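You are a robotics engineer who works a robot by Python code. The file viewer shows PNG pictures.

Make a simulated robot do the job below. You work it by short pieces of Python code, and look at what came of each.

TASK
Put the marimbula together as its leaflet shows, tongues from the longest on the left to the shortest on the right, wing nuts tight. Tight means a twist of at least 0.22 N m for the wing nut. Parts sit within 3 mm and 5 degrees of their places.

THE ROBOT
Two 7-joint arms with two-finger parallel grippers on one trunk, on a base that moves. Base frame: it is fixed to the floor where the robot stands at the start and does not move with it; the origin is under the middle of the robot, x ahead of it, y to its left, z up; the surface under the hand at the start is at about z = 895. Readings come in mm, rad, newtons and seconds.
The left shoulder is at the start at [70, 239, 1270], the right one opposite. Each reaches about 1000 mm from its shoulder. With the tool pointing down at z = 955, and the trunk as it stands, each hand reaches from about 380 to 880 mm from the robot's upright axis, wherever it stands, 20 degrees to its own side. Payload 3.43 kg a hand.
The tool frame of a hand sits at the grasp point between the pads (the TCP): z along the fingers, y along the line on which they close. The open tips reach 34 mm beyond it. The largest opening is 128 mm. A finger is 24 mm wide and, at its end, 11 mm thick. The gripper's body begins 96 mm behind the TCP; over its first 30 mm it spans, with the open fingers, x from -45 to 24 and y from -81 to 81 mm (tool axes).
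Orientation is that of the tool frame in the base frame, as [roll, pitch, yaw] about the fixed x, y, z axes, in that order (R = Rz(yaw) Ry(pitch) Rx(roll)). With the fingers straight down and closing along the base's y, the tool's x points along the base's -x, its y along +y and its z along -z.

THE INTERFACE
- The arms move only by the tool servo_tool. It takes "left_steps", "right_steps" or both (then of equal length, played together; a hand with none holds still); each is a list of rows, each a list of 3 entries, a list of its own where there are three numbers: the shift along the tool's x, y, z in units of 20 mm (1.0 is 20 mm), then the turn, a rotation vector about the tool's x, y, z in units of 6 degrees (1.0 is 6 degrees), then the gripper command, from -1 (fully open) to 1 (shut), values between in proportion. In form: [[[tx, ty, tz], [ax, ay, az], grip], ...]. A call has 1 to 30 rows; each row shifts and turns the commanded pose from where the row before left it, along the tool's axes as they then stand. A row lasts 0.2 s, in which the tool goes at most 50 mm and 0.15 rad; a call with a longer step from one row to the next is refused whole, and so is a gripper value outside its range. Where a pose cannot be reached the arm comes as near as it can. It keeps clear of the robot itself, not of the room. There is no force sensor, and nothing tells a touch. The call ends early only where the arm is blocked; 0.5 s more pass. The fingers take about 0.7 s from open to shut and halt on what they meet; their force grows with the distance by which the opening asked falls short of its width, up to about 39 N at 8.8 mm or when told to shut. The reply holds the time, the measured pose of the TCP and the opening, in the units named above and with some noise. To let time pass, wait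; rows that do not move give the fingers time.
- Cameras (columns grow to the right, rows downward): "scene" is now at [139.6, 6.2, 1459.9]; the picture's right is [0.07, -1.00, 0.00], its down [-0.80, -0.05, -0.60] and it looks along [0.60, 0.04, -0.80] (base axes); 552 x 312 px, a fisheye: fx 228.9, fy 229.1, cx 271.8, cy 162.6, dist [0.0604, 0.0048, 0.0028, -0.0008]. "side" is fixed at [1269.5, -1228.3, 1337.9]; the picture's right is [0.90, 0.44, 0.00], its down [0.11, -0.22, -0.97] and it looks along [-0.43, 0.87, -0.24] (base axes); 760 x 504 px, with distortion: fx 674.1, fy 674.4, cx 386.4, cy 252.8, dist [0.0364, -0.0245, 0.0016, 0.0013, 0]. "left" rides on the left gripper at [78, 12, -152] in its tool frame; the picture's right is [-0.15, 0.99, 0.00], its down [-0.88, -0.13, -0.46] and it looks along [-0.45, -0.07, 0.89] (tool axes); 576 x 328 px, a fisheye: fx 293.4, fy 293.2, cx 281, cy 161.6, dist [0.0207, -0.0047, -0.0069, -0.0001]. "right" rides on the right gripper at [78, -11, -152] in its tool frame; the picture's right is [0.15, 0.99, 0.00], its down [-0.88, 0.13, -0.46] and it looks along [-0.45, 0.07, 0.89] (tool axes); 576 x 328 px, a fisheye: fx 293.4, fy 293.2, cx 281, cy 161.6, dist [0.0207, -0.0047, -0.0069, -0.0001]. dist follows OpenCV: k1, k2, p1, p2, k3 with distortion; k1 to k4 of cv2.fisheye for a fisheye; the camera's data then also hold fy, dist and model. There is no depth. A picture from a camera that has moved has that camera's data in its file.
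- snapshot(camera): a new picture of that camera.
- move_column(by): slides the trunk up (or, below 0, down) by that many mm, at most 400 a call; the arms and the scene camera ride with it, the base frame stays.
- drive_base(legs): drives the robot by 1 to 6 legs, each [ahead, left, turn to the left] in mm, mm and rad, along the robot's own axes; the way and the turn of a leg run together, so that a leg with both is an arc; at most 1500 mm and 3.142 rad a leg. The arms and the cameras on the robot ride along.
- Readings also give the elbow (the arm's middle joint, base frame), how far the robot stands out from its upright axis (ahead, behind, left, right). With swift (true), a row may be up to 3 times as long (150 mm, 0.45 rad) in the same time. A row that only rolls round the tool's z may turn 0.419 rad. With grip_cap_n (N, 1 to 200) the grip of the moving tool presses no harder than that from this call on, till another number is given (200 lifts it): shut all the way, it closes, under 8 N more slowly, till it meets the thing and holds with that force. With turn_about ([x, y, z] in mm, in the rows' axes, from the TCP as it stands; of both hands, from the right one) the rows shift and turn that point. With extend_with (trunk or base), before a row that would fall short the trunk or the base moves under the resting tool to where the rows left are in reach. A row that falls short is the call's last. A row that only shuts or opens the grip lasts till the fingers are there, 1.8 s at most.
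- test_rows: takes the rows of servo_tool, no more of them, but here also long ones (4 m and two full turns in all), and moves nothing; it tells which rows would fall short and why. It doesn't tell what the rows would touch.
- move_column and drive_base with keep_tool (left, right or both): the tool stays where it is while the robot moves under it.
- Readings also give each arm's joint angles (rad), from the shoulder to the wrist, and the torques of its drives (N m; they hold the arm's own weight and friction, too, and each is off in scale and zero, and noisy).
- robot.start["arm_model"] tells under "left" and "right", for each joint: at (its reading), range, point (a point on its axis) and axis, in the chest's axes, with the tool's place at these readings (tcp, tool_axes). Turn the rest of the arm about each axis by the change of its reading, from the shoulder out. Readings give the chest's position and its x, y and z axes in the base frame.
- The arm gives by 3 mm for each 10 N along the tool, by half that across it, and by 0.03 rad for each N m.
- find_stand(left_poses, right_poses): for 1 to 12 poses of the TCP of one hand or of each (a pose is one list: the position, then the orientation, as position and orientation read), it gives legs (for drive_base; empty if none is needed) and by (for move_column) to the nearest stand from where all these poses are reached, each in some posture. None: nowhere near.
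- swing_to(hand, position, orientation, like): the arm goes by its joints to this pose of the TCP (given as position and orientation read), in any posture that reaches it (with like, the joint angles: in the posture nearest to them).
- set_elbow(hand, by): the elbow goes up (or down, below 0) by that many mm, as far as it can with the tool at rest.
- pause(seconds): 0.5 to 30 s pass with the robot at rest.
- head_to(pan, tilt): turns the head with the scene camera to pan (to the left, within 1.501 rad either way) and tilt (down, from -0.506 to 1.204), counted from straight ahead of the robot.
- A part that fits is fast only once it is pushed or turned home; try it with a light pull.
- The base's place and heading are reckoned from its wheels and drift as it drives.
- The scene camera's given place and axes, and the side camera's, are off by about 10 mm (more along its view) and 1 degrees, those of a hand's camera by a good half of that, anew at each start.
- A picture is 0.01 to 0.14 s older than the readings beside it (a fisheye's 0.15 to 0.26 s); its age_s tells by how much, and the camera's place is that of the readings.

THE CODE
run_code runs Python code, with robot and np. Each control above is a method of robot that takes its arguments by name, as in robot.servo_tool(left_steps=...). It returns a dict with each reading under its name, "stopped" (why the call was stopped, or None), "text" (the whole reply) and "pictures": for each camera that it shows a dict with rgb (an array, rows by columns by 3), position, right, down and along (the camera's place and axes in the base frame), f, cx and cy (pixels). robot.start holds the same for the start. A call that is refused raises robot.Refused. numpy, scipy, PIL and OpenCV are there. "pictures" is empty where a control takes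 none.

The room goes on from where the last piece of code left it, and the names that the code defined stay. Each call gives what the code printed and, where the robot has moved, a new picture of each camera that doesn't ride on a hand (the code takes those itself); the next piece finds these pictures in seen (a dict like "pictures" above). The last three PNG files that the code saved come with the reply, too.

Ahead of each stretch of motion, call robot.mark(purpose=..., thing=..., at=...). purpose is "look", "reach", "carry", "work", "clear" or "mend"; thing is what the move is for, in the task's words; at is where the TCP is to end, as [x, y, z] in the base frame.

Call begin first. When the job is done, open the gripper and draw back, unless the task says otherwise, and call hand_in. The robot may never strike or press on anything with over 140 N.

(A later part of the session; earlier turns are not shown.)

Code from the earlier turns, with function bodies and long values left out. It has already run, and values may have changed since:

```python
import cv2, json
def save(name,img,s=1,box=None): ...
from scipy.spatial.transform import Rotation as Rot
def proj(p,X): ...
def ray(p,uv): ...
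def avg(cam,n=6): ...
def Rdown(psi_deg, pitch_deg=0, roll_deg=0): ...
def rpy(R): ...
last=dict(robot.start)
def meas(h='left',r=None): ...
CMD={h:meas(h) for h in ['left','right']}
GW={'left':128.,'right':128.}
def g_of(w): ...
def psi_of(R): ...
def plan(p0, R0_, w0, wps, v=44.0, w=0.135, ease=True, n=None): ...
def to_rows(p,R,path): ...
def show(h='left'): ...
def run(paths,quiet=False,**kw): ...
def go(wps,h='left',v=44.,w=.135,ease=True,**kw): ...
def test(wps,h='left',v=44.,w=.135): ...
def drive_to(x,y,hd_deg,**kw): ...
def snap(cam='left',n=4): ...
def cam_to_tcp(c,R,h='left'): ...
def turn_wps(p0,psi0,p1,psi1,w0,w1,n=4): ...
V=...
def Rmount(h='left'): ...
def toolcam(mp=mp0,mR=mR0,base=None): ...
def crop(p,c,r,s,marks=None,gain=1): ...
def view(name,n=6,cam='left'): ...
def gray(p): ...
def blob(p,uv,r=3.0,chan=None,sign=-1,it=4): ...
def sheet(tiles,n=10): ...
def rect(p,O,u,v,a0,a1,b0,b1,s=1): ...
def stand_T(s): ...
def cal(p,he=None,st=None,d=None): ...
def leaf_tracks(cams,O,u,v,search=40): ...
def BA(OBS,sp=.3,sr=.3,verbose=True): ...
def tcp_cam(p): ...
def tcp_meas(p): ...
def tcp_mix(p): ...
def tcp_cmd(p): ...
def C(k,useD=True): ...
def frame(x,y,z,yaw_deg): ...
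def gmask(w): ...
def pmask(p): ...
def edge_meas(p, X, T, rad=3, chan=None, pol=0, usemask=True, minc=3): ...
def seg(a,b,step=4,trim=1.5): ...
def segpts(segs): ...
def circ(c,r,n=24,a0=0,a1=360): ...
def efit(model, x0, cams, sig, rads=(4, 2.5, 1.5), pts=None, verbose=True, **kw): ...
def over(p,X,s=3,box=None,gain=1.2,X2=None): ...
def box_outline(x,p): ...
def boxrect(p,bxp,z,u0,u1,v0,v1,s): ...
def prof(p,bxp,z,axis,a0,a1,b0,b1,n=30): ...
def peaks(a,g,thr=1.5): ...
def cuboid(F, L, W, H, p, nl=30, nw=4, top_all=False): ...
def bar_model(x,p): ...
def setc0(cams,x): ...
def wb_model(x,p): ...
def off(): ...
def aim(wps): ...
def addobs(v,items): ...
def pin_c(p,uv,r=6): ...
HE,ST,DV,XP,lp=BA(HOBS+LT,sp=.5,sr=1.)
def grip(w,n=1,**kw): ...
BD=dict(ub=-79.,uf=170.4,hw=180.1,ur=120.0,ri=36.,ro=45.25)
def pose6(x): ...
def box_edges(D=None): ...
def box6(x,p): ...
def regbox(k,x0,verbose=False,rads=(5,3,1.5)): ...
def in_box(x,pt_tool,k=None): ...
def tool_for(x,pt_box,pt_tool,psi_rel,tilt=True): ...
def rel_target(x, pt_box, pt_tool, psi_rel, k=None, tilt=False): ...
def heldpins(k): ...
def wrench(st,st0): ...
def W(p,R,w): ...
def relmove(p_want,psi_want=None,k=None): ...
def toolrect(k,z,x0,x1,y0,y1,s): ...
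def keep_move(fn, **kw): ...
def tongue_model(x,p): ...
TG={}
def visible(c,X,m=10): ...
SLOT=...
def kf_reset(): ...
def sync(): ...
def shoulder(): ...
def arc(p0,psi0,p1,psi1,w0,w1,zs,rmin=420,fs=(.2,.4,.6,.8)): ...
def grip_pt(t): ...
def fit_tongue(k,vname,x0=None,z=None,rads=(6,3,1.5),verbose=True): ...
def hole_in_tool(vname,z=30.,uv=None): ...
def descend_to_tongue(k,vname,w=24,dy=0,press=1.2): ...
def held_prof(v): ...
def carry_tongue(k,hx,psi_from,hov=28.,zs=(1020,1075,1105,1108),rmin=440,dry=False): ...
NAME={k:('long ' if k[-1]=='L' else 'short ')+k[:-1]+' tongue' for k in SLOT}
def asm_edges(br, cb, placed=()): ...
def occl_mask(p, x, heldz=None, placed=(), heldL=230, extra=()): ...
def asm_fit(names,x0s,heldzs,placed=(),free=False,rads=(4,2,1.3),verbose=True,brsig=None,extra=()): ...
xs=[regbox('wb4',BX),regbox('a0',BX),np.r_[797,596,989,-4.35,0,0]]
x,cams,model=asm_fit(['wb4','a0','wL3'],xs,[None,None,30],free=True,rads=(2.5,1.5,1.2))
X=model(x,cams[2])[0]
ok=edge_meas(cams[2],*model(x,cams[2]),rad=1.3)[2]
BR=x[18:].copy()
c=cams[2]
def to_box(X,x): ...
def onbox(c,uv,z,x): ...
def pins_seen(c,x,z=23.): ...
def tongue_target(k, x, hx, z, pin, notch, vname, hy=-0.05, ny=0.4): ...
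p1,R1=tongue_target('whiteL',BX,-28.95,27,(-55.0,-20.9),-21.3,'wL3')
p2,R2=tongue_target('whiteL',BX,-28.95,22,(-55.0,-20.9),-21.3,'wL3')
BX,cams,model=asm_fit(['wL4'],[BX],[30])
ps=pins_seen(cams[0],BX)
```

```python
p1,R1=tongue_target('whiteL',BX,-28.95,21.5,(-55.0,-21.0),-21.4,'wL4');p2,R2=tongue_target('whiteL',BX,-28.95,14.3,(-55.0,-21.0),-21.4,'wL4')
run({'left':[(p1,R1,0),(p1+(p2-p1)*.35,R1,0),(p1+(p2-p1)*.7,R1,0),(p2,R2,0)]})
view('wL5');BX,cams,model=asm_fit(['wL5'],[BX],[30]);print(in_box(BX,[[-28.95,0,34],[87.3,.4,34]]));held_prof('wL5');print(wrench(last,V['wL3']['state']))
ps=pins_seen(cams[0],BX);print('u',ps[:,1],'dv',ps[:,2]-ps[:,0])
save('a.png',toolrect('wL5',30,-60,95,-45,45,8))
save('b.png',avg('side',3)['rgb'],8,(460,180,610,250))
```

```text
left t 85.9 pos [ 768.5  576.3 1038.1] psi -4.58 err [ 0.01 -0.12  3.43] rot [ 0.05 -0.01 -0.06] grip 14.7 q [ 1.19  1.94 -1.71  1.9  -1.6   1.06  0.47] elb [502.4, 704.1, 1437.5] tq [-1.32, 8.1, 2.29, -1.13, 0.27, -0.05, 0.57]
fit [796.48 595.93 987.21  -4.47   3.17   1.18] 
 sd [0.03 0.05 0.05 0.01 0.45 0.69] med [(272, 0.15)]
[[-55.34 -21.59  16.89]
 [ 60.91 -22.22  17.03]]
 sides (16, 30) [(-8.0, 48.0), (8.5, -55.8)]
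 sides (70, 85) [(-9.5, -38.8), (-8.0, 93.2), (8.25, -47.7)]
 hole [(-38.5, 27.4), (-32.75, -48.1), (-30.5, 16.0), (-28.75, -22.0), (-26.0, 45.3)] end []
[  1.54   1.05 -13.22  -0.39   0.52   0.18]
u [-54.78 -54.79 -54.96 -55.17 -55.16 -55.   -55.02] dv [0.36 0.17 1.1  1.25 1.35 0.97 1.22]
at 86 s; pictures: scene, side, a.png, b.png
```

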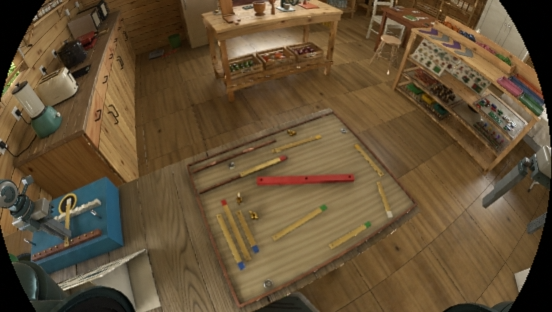

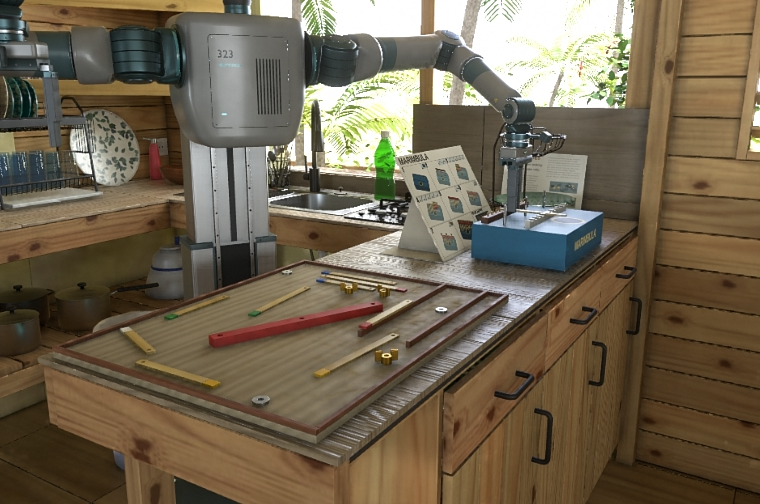

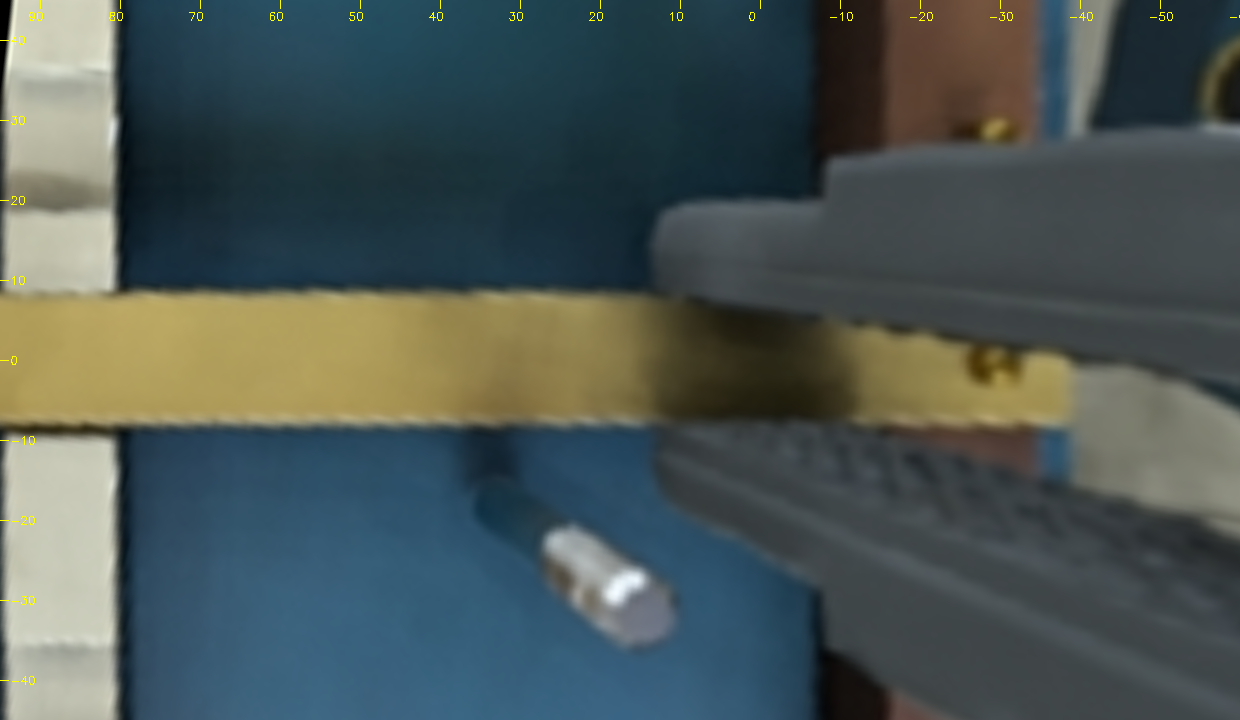

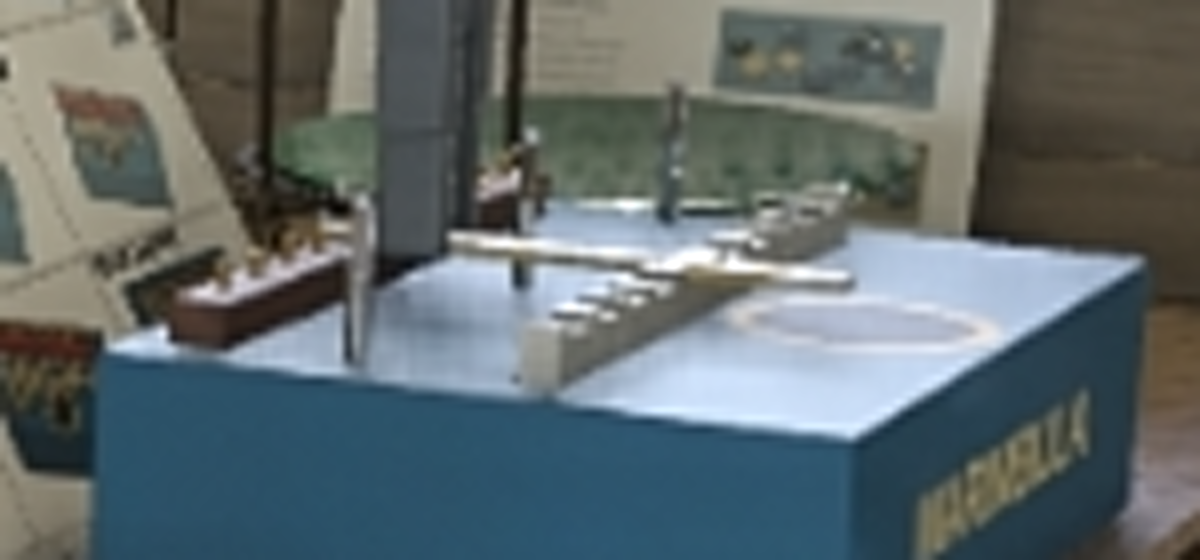

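```python
PLACED=['whiteL']
def release(k,w=19.,dv=0.,unload=2.5):
    p,R=CMD['left'];o,Rb=pose6(BX);p1=p+[0,0,unload]
    robot.mark(purpose='clear',thing=NAME[k],at=[float(a) for a in p+[0,0,60]])
    run({'left':[(p1,R,0),(p1+Rb[:,1]*dv,R,w),(p1+Rb[:,1]*dv,R,w)]})
def reach_tongue(k,psi,w=23.,dy=0.,zs=(1105,1095,1050,1010),rmin=420,hov=10.,dry=False):
    p,R=CMD['left'];psi0=psi_of(R);Rt=Rdown(psi);g=grip_pt(TG[k])+Rt[:,1]*dy+TOFF;up=p.copy();up[2]=max(p[2],1088)
    top=g+[0,0,hov+32];a=arc(p,psi0,top,psi,w,w,zs,rmin=rmin,fs=(.18,.4,.62,.84));a[-1]=(a[-1][0],Rdown(psi+(psi0-psi)*.1),w)
    wps=[(p+[0,0,22],R,GW['left']),(up,R,GW['left'])]+a+[(top,Rt,w),(g+[0,0,hov+20],Rt,w)]
    path=plan(p,R,GW['left'],wps);path=path[:-1]+[(g+[0,0,hov+h],Rt,w) for h in (18,9,3,0)]
    t=test(wps+[(g,Rt,w)])
    if dry or 'every row' not in t['text']: print([np.round(w[0]) for w in wps]);return False
    robot.mark(purpose='reach',thing=NAME[k],at=[float(a) for a in g])
    run({'left':path});sync();return True
TOFF=np.array([1.,1.,0])
release('whiteL',19.)
view('wL6');save('a.png',toolrect('wL6',30,-60,95,-45,45,8))
if reach_tongue('blueL',TG['blueL'][3]-360,23,1.8):
    save('b.png',view('bL0')['rgb'],2.5);save('c.png',toolrect('bL0',40,-60,95,-45,45,8))
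```

```text
left t 87.0 pos [ 767.9  577.2 1037.4] psi -4.47 err [-0.59  0.78  0.23] rot [0.17 0.09 0.06] grip 18.6 q [ 1.19  1.94 -1.71  1.9  -1.61  1.06  0.48] elb [499.0, 702.9, 1439.1] tq [0.28, 12.12, 5.91, -1.43, 0.03, -0.2, 0.33]
27 every row is in reach
left t 93.8 pos [613.6  75.  950.2] psi 177.56 err [ 2.21 -1.8  -1.03] rot [0.04 0.06 0.11] grip 22.5 q [ 1.09  0.8  -1.69  2.27 -2.13  1.44 -1.06] elb [759.3, 379.0, 1245.2] tq [17.29, 5.08, 4.85, 3.05, 0.01, -0.14, 0.4]
at 94 s; pictures: scene, side, a.png, b.png, c.png
```

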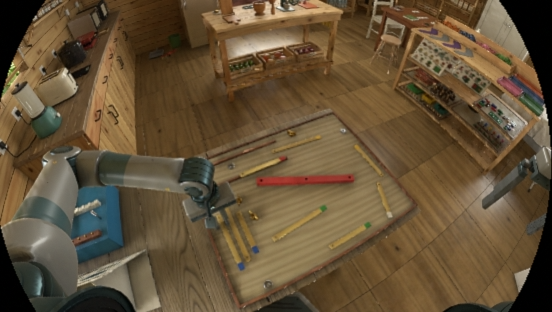

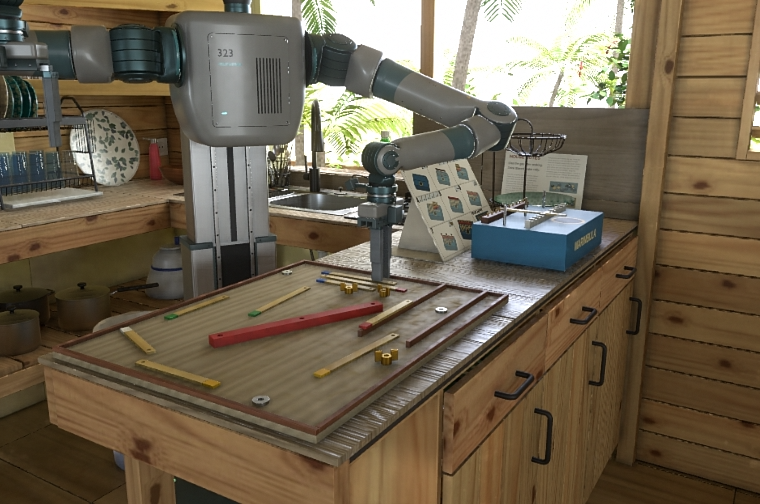

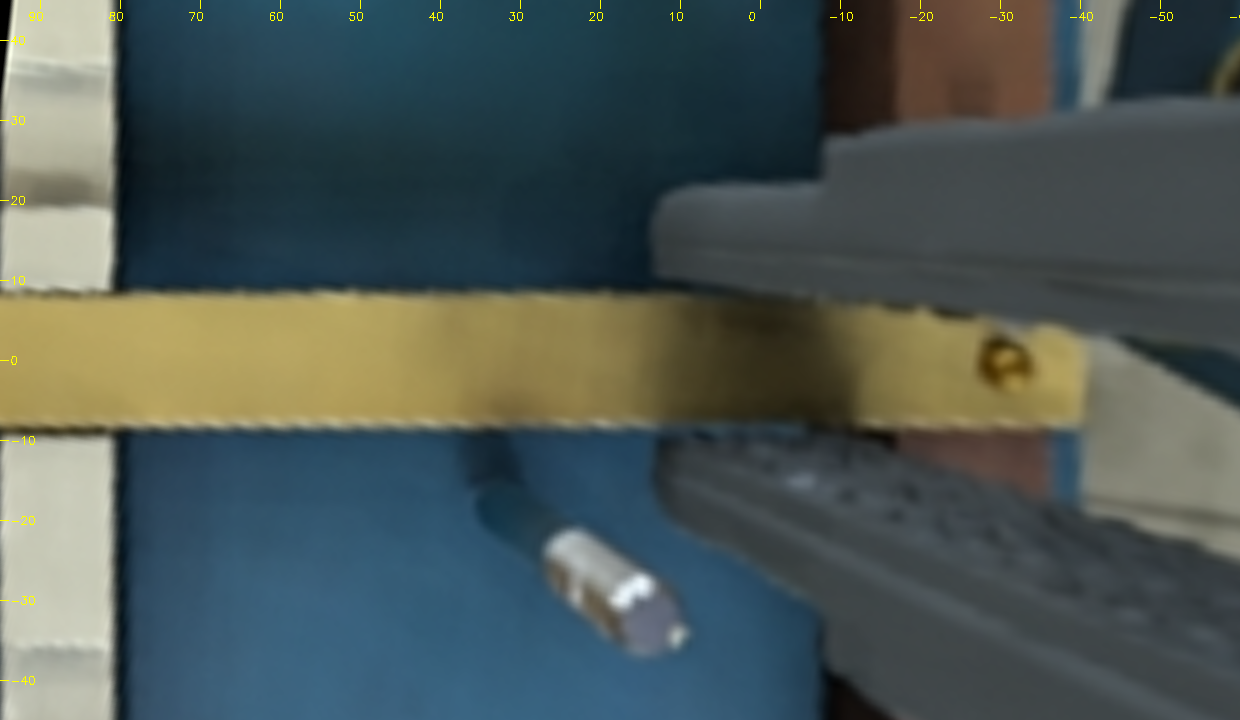

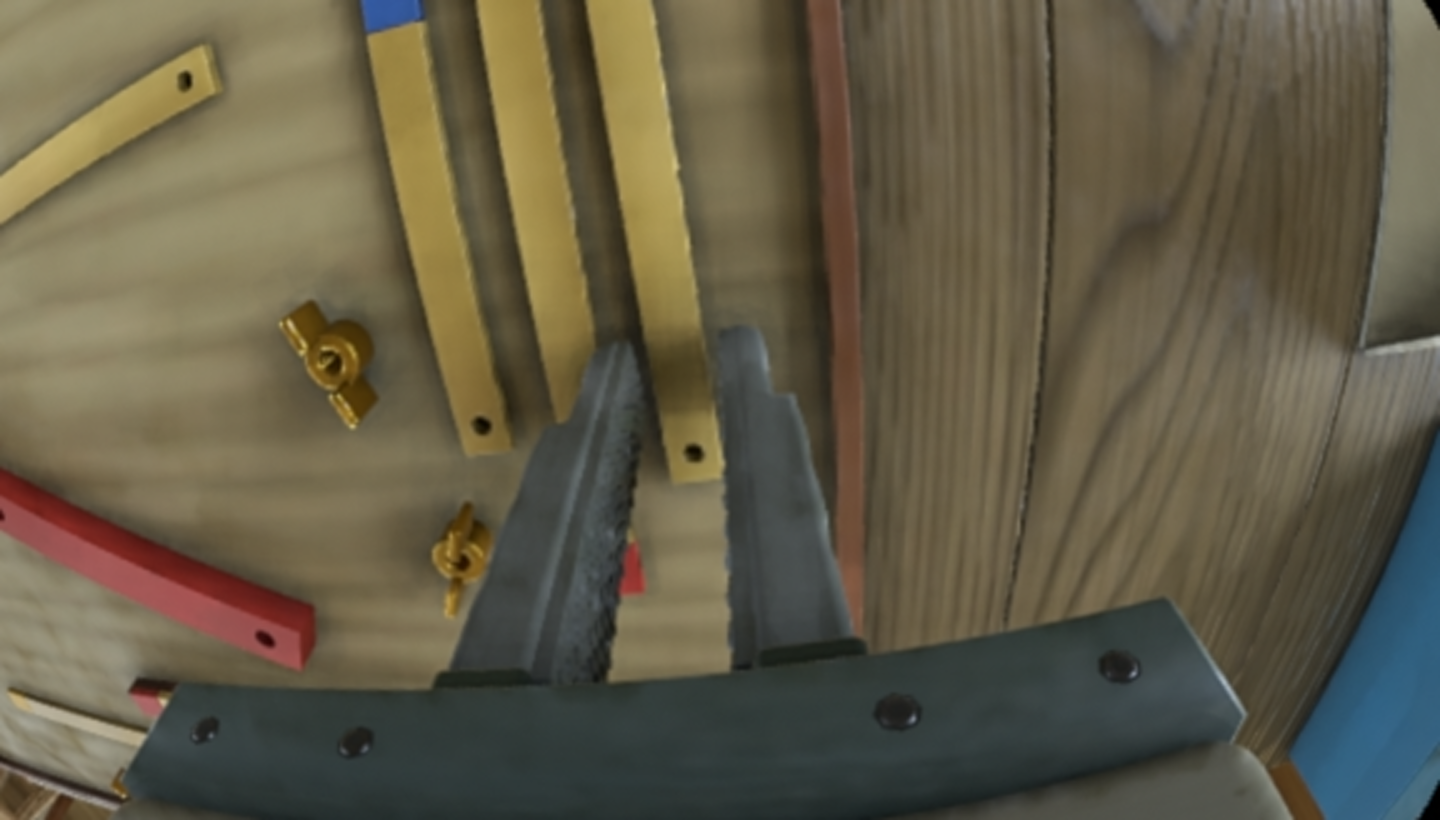

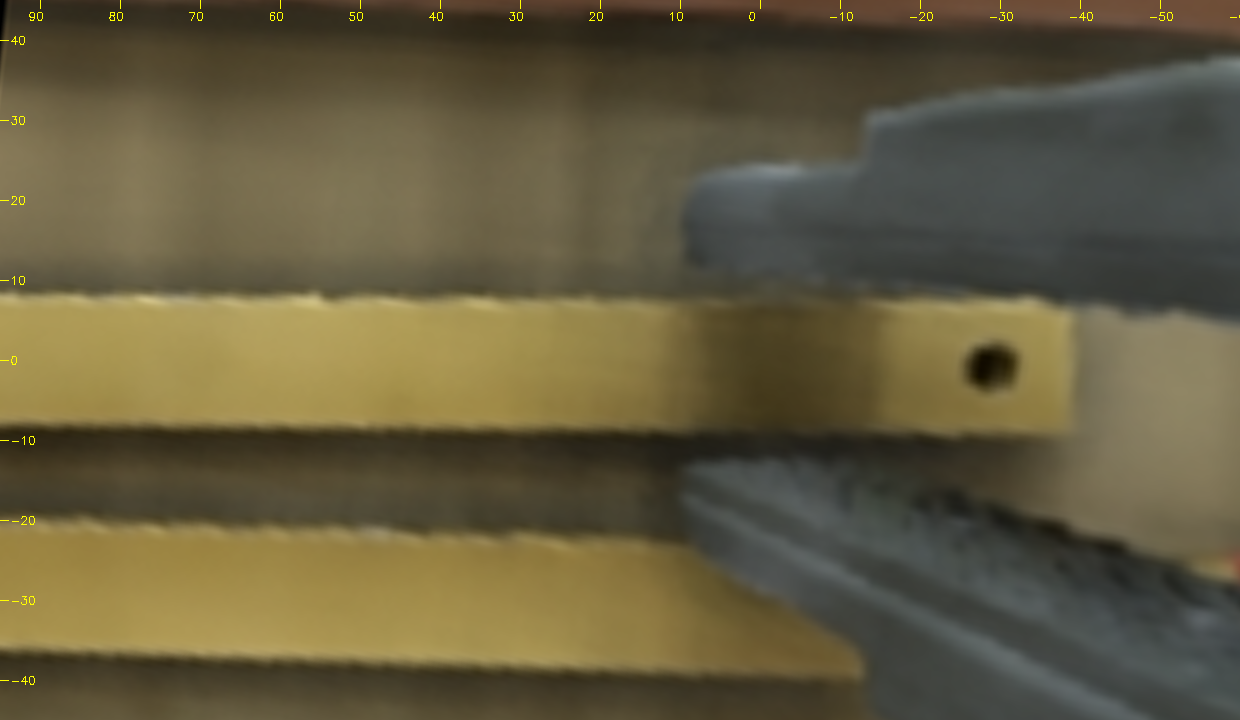

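```python
for k in TG:
    if k!='redS': TG[k][2]=910.3
def descend_to_tongue(k,vname,dy=0,zc=938.3):
    t=fit_tongue(k,vname);TG[k]=t;g=grip_pt(t);R=Rdown(t[3]);g=g+R[:,1]*dy
    p,Rc=relmove(g,t[3],vname);p0,R0_=CMD['left'];p[2]=zc;w=GW['left']
    a=p.copy();a[2]=p0[2]-2.5;b=p.copy();b[2]=(a[2]+p[2])/2
    run({'left':[(a,Rc,w),(b,Rc,w),(p,Rc,w)]})
def open_prof(v):
    tc=toolcam(HE['p'],HE['R'],V[v]);print(' sides',peaks(*prof(tc,[0,0,30,0],0,1,-30,16,15,25),12))
descend_to_tongue('blueL','bL0',1.7)
view('bL1');open_prof('bL1');print(wrench(last,V['bL0']['state']))
save('a.png',toolrect('bL1',30,-60,95,-45,45,8))
```

```text
blueL hole [642.1   73.02 910.3 ] fit [642.13  72.7  177.05  16.13]
left t 94.8 pos [613.   78.1 939.9] psi 177.16 err [1.26 0.86 1.6 ] rot [-0.05 -0.    0.18] grip 22.8 q [ 1.07  0.8  -1.7   2.25 -2.15  1.43 -1.08] elb [762.0, 378.9, 1243.0] tq [15.54, 4.24, 2.95, 1.99, -0.02, -0.71, 0.39]
 sides [(-25.5, -27.1), (-11.0, 53.3), (5.25, -47.1)]
[-0.89 -1.75 -8.17 -0.08  0.04 -0.01]
at 95 s; pictures: scene, side, a.png
```

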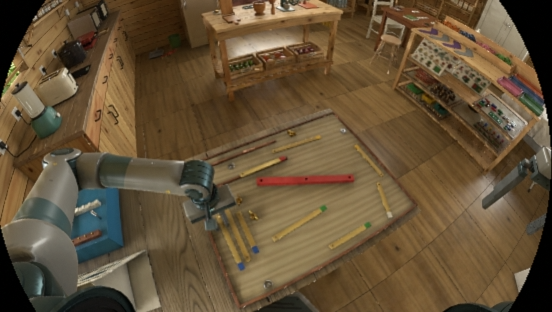

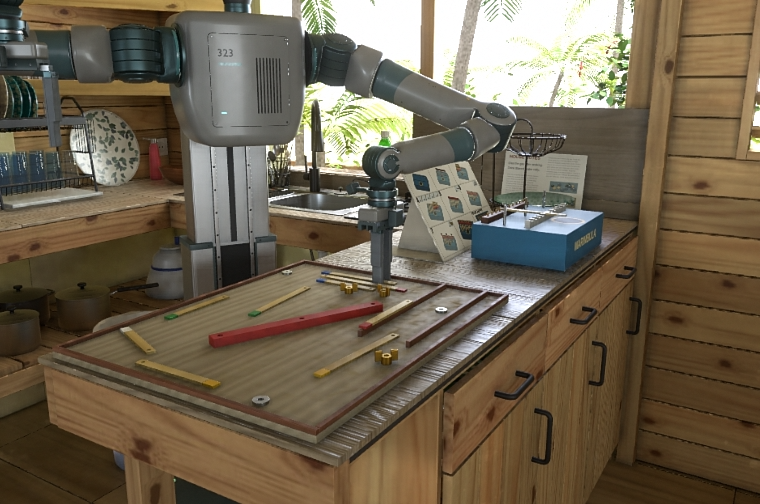

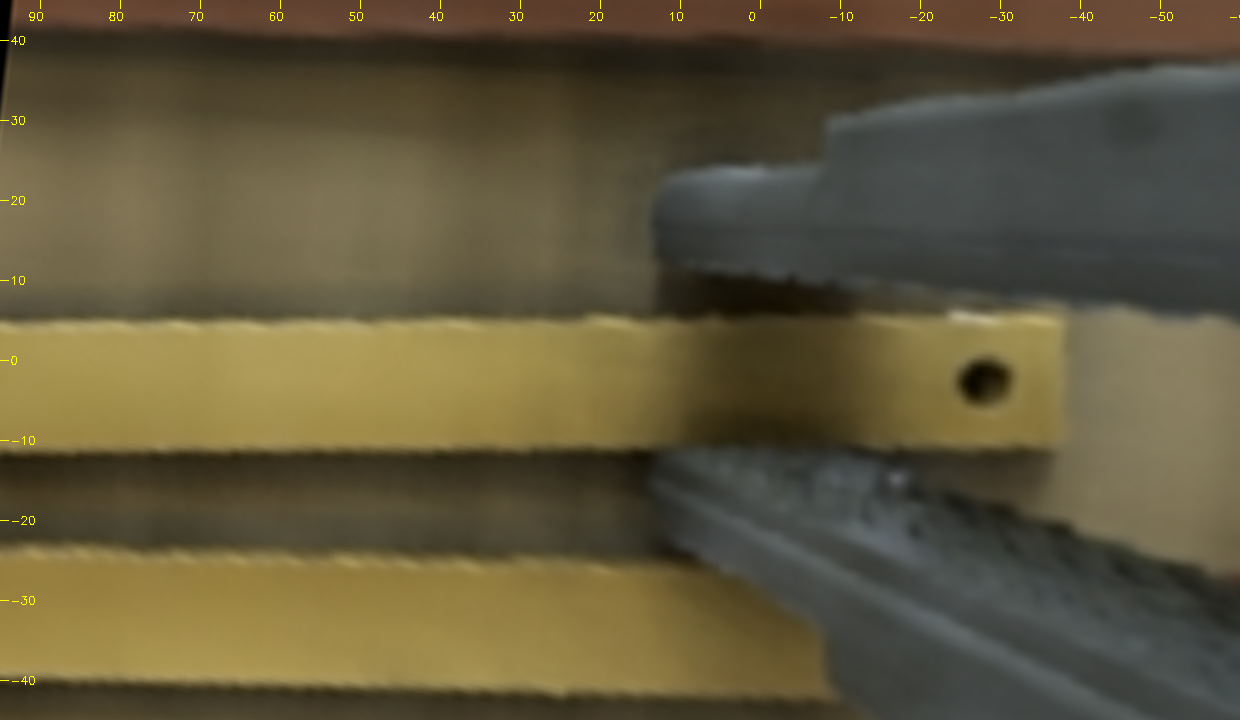

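```python
def close_tongue(dy=0.,up=1.2):
    p,R=CMD['left'];p1=p+R[:,1]*dy+[0,0,up]
    run({'left':[(p1,R,0),(p1,R,0),(p1,R,0)]})
def held(v,verbose=True):
    tc=toolcam(HE['p'],HE['R'],V[v])
    def best(a,g,sign,lo,hi):
        d=np.gradient(g,a)*sign;d[(a<lo)|(a>hi)]=-1e9;i=d.argmax();return a[i]+.25*.5*(d[i-1]-d[i+1])/(d[i-1]-2*d[i]+d[i+1]),d[i]
    ys=[];ws=[]
    for xr in [(18,34),(62,76)]:
        a,g=prof(tc,[0,0,30,0],0,1,-14,14,*xr);l=best(a,g,1,-10.5,-6)[0];r=best(a,g,-1,6,10.5)[0];ys.append((l+r)/2);ws.append(r-l)
    a,g=prof(tc,[0,0,30,0],0,0,-48,-16,-1.5,-.3);f=best(a,g,1,-31,-21);b=best(a,g,-1,f[0]-7,f[0]-4.8);e=best(a,g,1,f[0]-14,f[0]-11)
    hx=np.mean([f[0]-2.9,b[0]+2.85,e[0]+9.6]);sl=(ys[1]-ys[0])/43
    if verbose: print('held',v,'hole x %.2f'%hx,np.array([f[0]-2.9,b[0]+2.85,e[0]+9.6]),'y',np.array(ys),'w',np.array(ws),'grip',V[v]['state']['left_grip_width'])
    return hx,np.mean(ys)
close_tongue(-1.0)
view('bL2');hx,hy=held('bL2');held('wL3')
BXC=np.array([796.3,595.3,987.6,-4.55,0,0]);VB=.9
if 14<last['left_grip_width']<15.6 and carry_tongue('blueL',hx,psi_of(CMD['left'][1])-360,hov=29.5,zs=(1030,1085,1108,1108),rmin=400):
    view('bL3');hx,hy=held('bL3');BX,cams,model=asm_fit(['bL3'],[BXC],[30],PLACED,rads=(6,3,1.3));print(in_box(BX,[[hx,0,34],[hx+116,.4,34]]))
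    ps=pins_seen(cams[0],BX);print('v',ps[:,0],'u',ps[:,1],'dv',ps[:,2]-ps[:,0])
    save('a.png',over(cams[0],model(BX,cams[0])[0],3,(20,0,500,240)))
```

```text
left t 95.7 pos [612.7  77.2 941.3] psi 177.16 err [1.02 0.96 1.8 ] rot [ 0.08 -0.01  0.18] grip 14.7 q [ 1.07  0.8  -1.7   2.25 -2.15  1.43 -1.08] elb [760.3, 377.1, 1242.3] tq [15.39, 4.39, 3.92, 3.27, 0.05, -1.06, 0.32]
held bL2 hole x -28.27 [-28.42 -27.77 -28.61] y [ 0.14 -0.23] w [16.33 16.31] grip 14.7
held wL3 hole x -28.93 [-28.88 -28.88 -29.02] y [0.24 0.31] w [16.63 16.56] grip 14.7
28 every row is in reach
left t 102.8 pos [ 766.2  549.  1049.4] psi -4.58 err [ 0.44  0.52 -1.7 ] rot [ 0.16  0.1  -0.03] grip 14.8 q [ 1.2   1.93 -1.68  1.97 -1.63  1.1   0.56] elb [504.3, 702.0, 1439.5] tq [0.44, 11.84, 7.27, -0.47, -0.08, -0.01, 0.44]
held bL3 hole x -28.30 [-27.95 -28.49 -28.46] y [0.17 0.06] w [16.64 16.6 ] grip 14.8
fit [797.03 595.13 987.23  -4.69   4.22   4.36] 
 sd [0.03 0.05 0.05 0.02 0.47 0.64] med [(279, 0.13)]
[[-55.45 -48.34  28.19]
 [ 60.55 -48.53  28.46]]
v [-134. -106.   22.   50.   78.  106.  134.] u [-55.1  -54.99 -55.2  -55.25 -55.01 -55.38 -54.97] dv [0.79 1.01 1.3  1.5  0.48 1.44 1.09]
at 103 s; pictures: scene, side, a.png
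```

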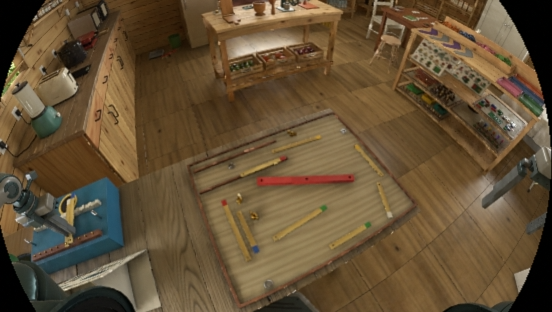

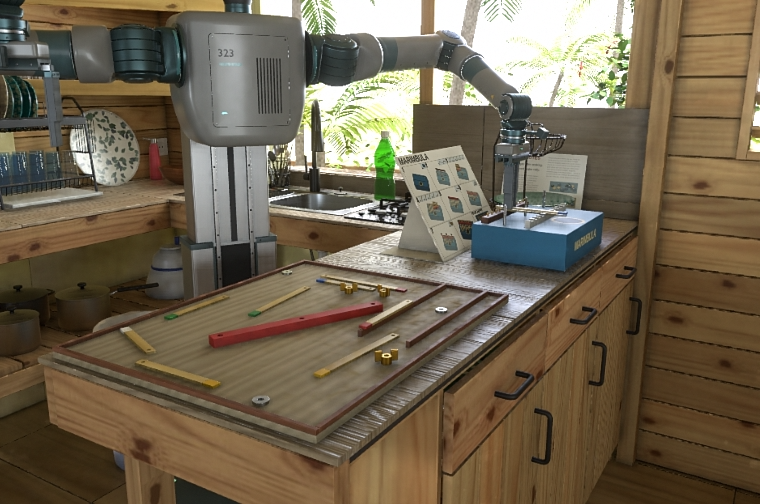

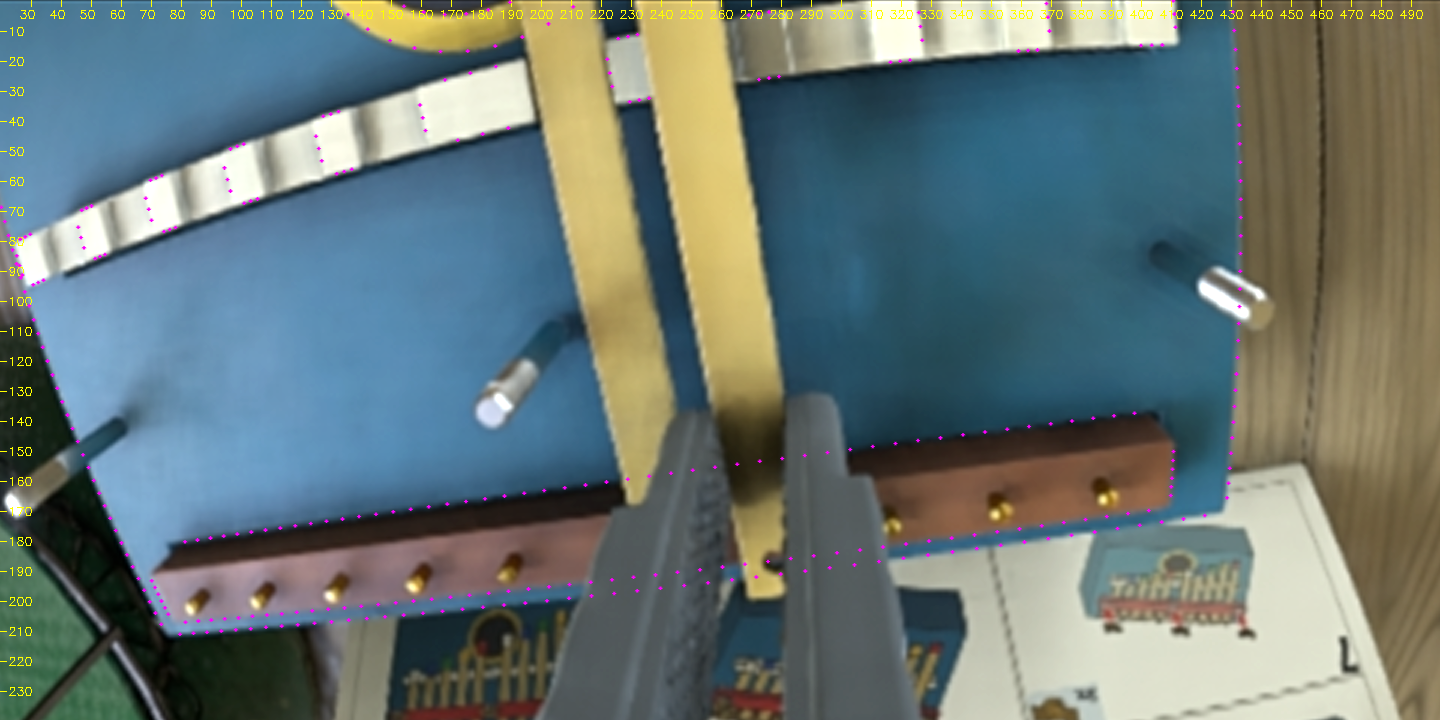

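```python
PITCH=-2.2;PINU=-55.05
def place_target(k,x,hx,hy,z,vname,dvp,dvn,pitch=0):
    cur=in_box(x,[[hx,hy*.5,34],[hx+116,hy,34]],vname);pc,Rc=V[vname]['cmd'];o,Rb=pose6(x);pm,Rm=meas('left',V[vname]['state'])
    dyaw=((dvn-dvp)-(cur[1,1]-cur[0,1]))/116;dR=Rot.from_euler('z',dyaw).as_matrix();Rp=Rot.from_euler('y',pitch,degrees=True).as_matrix()
    dp=Rb@(np.array([PINU,SLOT[k]+dvp,z])-cur[0])-(dR@Rm@Rp-Rm)@np.array([hx,hy*.5,34])
    return pc+dp,dR@Rc@Rp
def check_place(k,v,x0,rads=(3,1.3),pic=True):
    global BX
    view(v);hx,hy=held(v);BX,cams,model=asm_fit([v],[x0],[30],PLACED,rads=rads,verbose=False);r=in_box(BX,[[hx,hy*.5,34],[0,hy*.7,34],[hx+116,hy,34]])
    ps=pins_seen(cams[0],BX);dv=np.median(ps[:,2]-ps[:,0]) if len(ps) else np.nan
    print(' box',BX,'\n hole/grip/notch (u,dv,z):',(r-[0,SLOT[k],0]).ravel(),'| pins n',len(ps),'u %.2f dv %.2f'%(np.median(ps[:,1]),dv) if len(ps) else '')
    if pic: save('a.png',toolrect(v,30,-60,95,-45,45,8))
    return hx,hy,r
p1,R1=place_target('blueL',BX,hx,hy,27.5,'bL3',.9,.7,PITCH);p2,R2=place_target('blueL',BX,hx,hy,24.6,'bL3',.9,.7,PITCH)
p0,R0_=CMD['left'];Rh=R0_@Rot.from_rotvec(Rot.from_matrix(R0_.T@R1).as_rotvec()/2).as_matrix()
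run({'left':[((p0+p1)/2,Rh,0),(p1,R1,0),(p2,R2,0)]})
hx,hy,r=check_place('blueL','bL4',BX);print(wrench(last,V['bL3']['state']))
```

```text
left t 103.9 pos [ 766.4  547.6 1047. ] psi -4.47 err [-1.06 -0.06  0.84] rot [-0.16  0.08  0.27] grip 14.8 q [ 1.19  1.9  -1.67  1.94 -1.6   1.13  0.55] elb [514.9, 700.2, 1439.4] tq [1.48, 11.36, 6.69, -0.43, 0.03, 0.06, 0.36]
held bL4 hole x -28.31 [-27.92 -28.48 -28.54] y [0.14 0.06] w [16.61 16.64] grip 14.8
 box [795.95 595.94 987.74  -4.6    2.18   1.52] 
 hole/grip/notch (u,dv,z): [-55.27  -0.71  26.45 -26.98  -0.67  25.36  60.64  -0.5   21.98] | pins n 7 u -55.06 dv 1.04
[ 0.24 -0.04 -1.03 -0.09  0.2  -0.07]
at 104 s; pictures: scene, side, a.png
```

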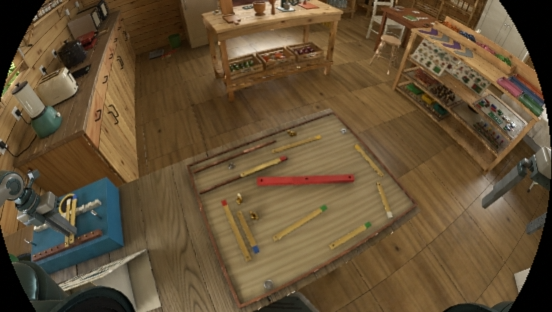

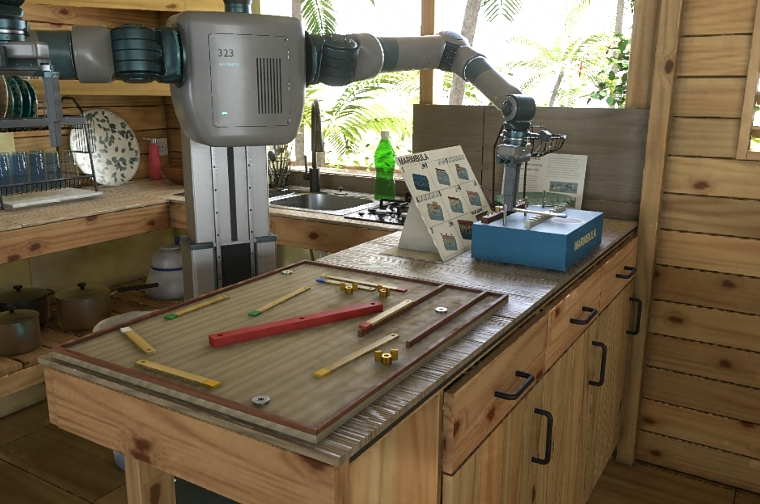

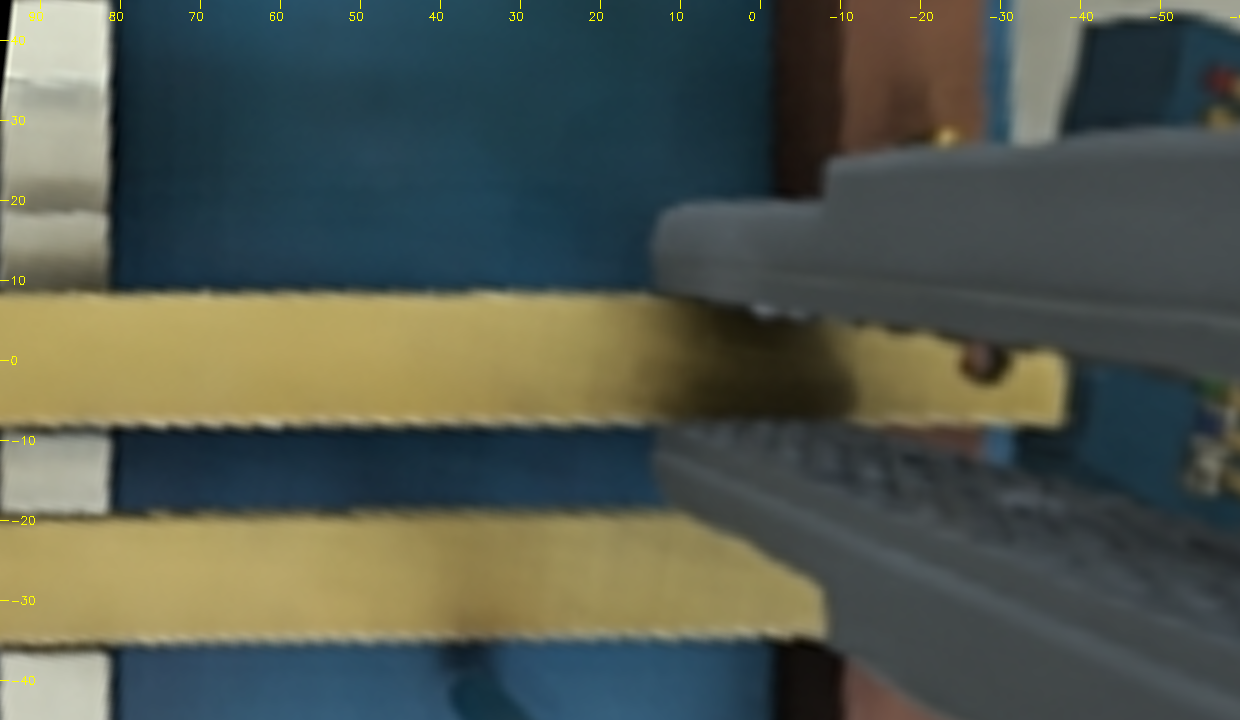

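```python
p1,R1=place_target('blueL',BX,hx,hy,25.8,'bL4',.7,.6);p2,R2=place_target('blueL',BX,hx,hy,22.0,'bL4',.7,.6)
run({'left':[(p1,R1,0),(p1+(p2-p1)*.3,R1,0),(p1+(p2-p1)*.7,R1,0),(p2,R2,0)]})
hx,hy,r=check_place('blueL','bL5',BX);print(wrench(last,V['bL3']['state']))
```

```text
left t 105.0 pos [ 766.9  549.2 1042.8] psi -4.47 err [-0.89  0.22  1.09] rot [-0.1   0.07  0.41] grip 14.8 q [ 1.19  1.9  -1.68  1.93 -1.6   1.12  0.55] elb [515.3, 700.8, 1436.0] tq [0.45, 11.31, 5.52, -1.18, 0.09, -0.02, 0.35]
held bL5 hole x -29.38 [-30.09 -29.27 -28.77] y [0.19 0.09] w [16.65 16.56] grip 14.8
 box [796.7  595.92 987.47  -4.6    1.86   0.48] 
 hole/grip/notch (u,dv,z): [-56.69   0.89  22.6  -27.33   0.92  21.44  59.22   1.08  18.01] | pins n 7 u -55.04 dv 0.83
[ 1.12  1.67 -4.97 -0.57  0.41 -0.06]
at 105 s; pictures: scene, side, a.png
```

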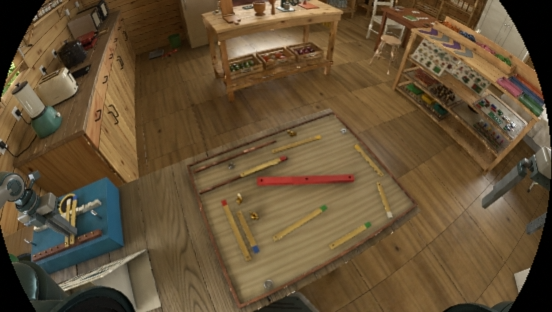

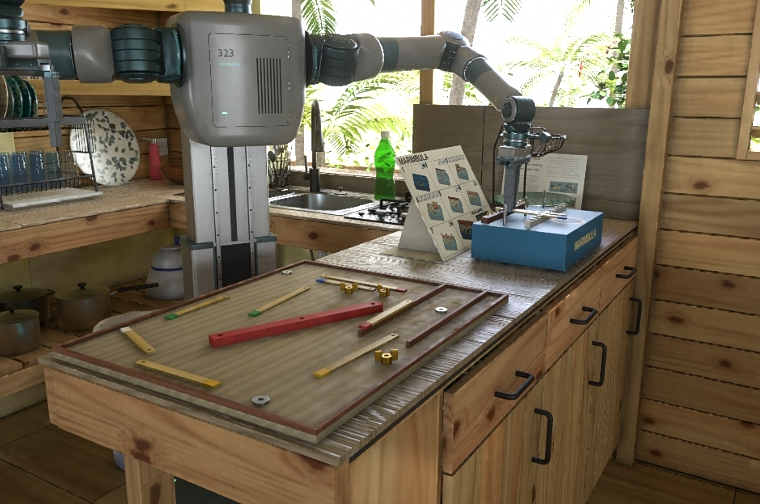

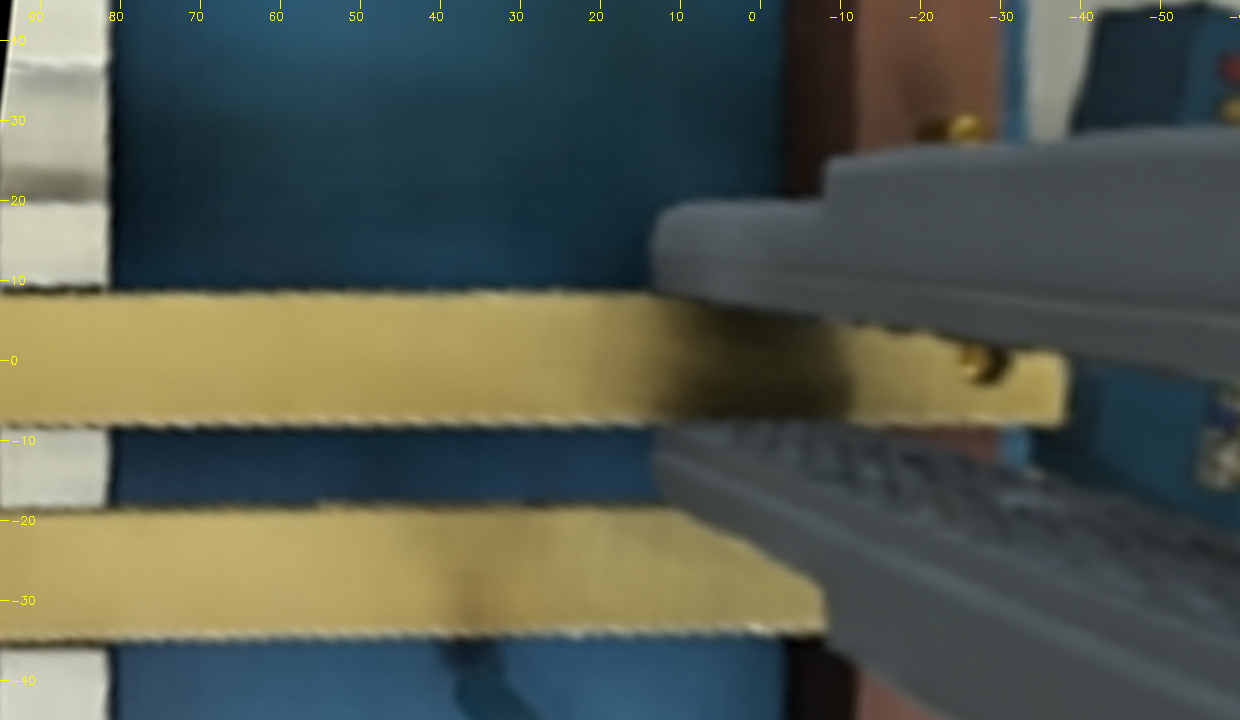

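```python
def release2(k,w=20.):
    p,R=CMD['left'];robot.mark(purpose='clear',thing=NAME[k],at=[float(a) for a in p+[0,0,50]])
    run({'left':[(p,R,w),(p,R,w)]});PLACED.append(k)
def seat_pic(v,k,name='a.png'):
    global BX
    view(v);BX,cams,model=asm_fit([v],[BX],[None],PLACED,rads=(3,1.3),verbose=False);c=cams[0]
    s=SLOT[k];save(name,boxrect(c,BX,20,-75,72,s-45,s+60,7).transpose(1,0,2)[:, ::-1].copy() if False else boxrect(c,BX,20,-75,72,s-45,s+60,7))
    print(' end/hole',peaks(*prof(c,BX,20,0,-72,-48,s+.9-1,s+.9+1),10),'\n sides at notch',peaks(*prof(c,BX,20,1,s-13,s+13,56,65),10),'\n sides mid',peaks(*prof(c,BX,20,1,s-13,s+13,10,30),10))
release2('blueL');seat_pic('bL6','blueL')
save('b.png',avg('side',3)['rgb'],8,(460,180,610,250))
```

```text
left t 105.8 pos [ 767.1  549.  1042.3] psi -4.93 err [-0.69  0.02  0.59] rot [-0.05  0.01 -0.05] grip 19.4 q [ 1.19  1.9  -1.68  1.94 -1.6   1.12  0.54] elb [515.3, 700.8, 1436.0] tq [0.73, 11.57, 6.66, -0.88, -0.02, 0.0, 0.4]
 end/hole [(-66.25, 60.4), (-60.0, -31.4), (-56.5, -27.9), (-53.0, 36.1)] 
 sides at notch [(-58.75, -47.4), (-41.75, -103.2), (-40.5, 115.9)] 
 sides mid [(-58.5, 76.6), (-43.25, 13.4), (-41.75, -85.0)]
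at 106 s; pictures: scene, side, a.png, b.png
```

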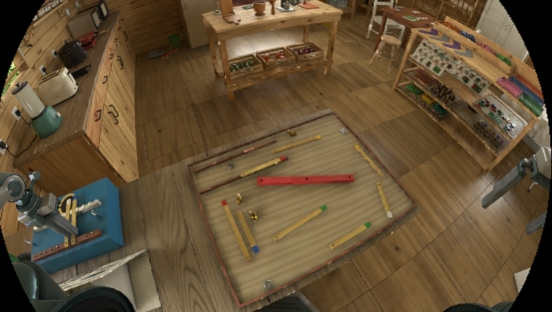

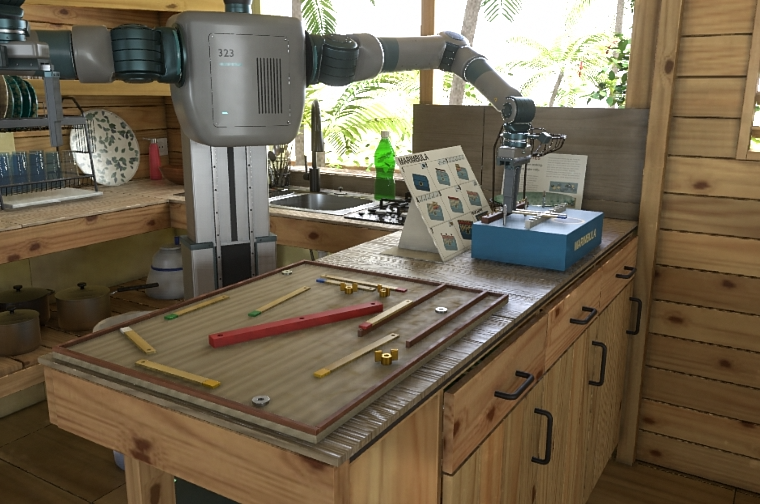

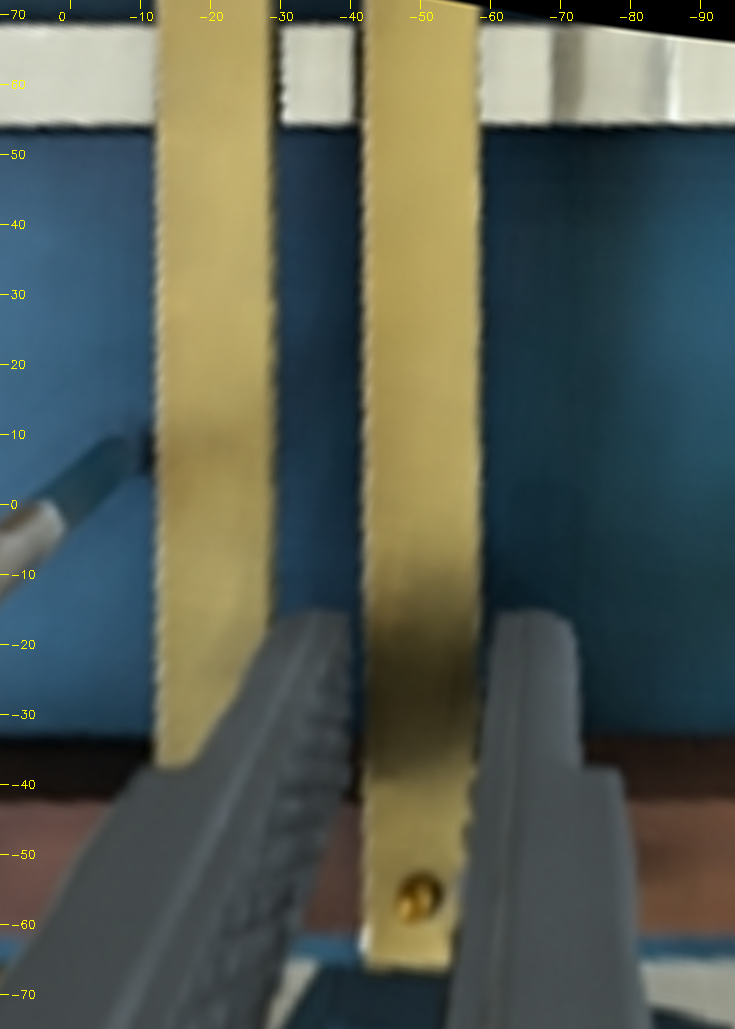

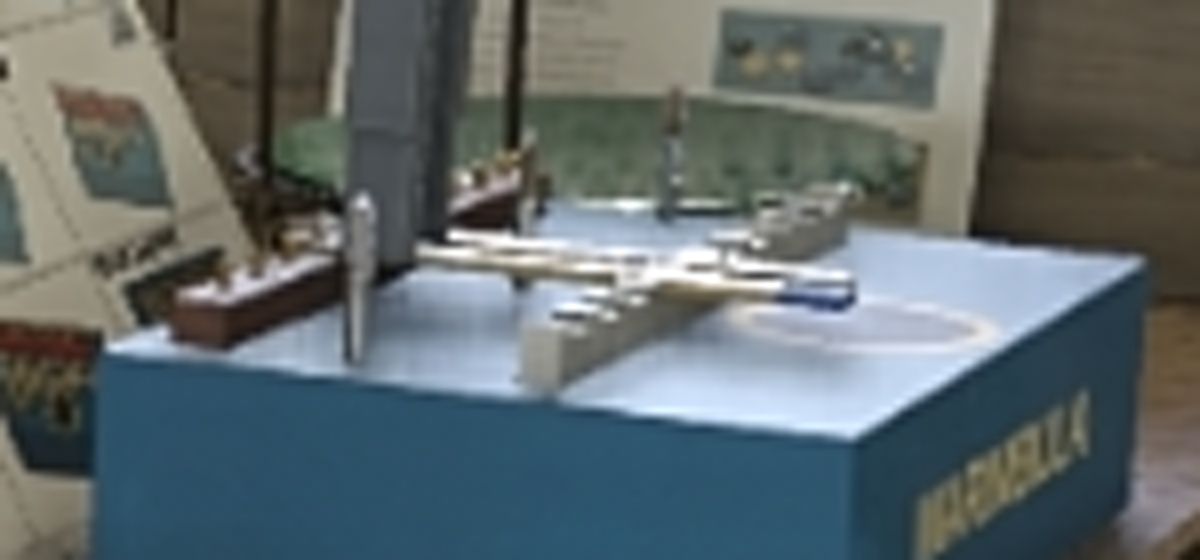

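```python
ims=[]
for v,k,hz in [('wL5','whiteL',30),('wL6','whiteL',None),('bL5','blueL',30),('bL6','blueL',None)]:
    x,cams,model=asm_fit([v],[BX],[hz],PLACED,rads=(5,3,1.3),verbose=False);c=cams[0];s=SLOT[k]
    print(v,c['cb'],peaks(*prof(c,x,20,0,-72,-48,s+.9,s+2.4),10))
    ims.append(boxrect(c,x,20,-72,-38,s-10,s+12,16))
save('a.png',np.hstack(ims))
```

```text
wL5 [ 54.22 -41.57 200.31] [(-65.5, 20.6), (-59.75, -45.5), (-57.5, 19.3), (-55.75, -29.7), (-53.0, 43.8)]
wL6 [ 53.89 -40.86 199.4 ] [(-66.25, 18.5), (-59.5, -36.7), (-55.25, -22.0), (-52.75, 39.0)]
bL5 [ 60.79 -68.05 201.76] [(-70.0, 42.5), (-63.0, -49.5), (-60.0, 32.3), (-56.25, 26.2)]
bL6 [ 60.71 -69.09 201.33] [(-66.0, 60.8), (-60.0, -29.3), (-58.25, 12.7), (-56.5, -48.4), (-53.0, 33.0)]
at 106 s; pictures: a.png
```

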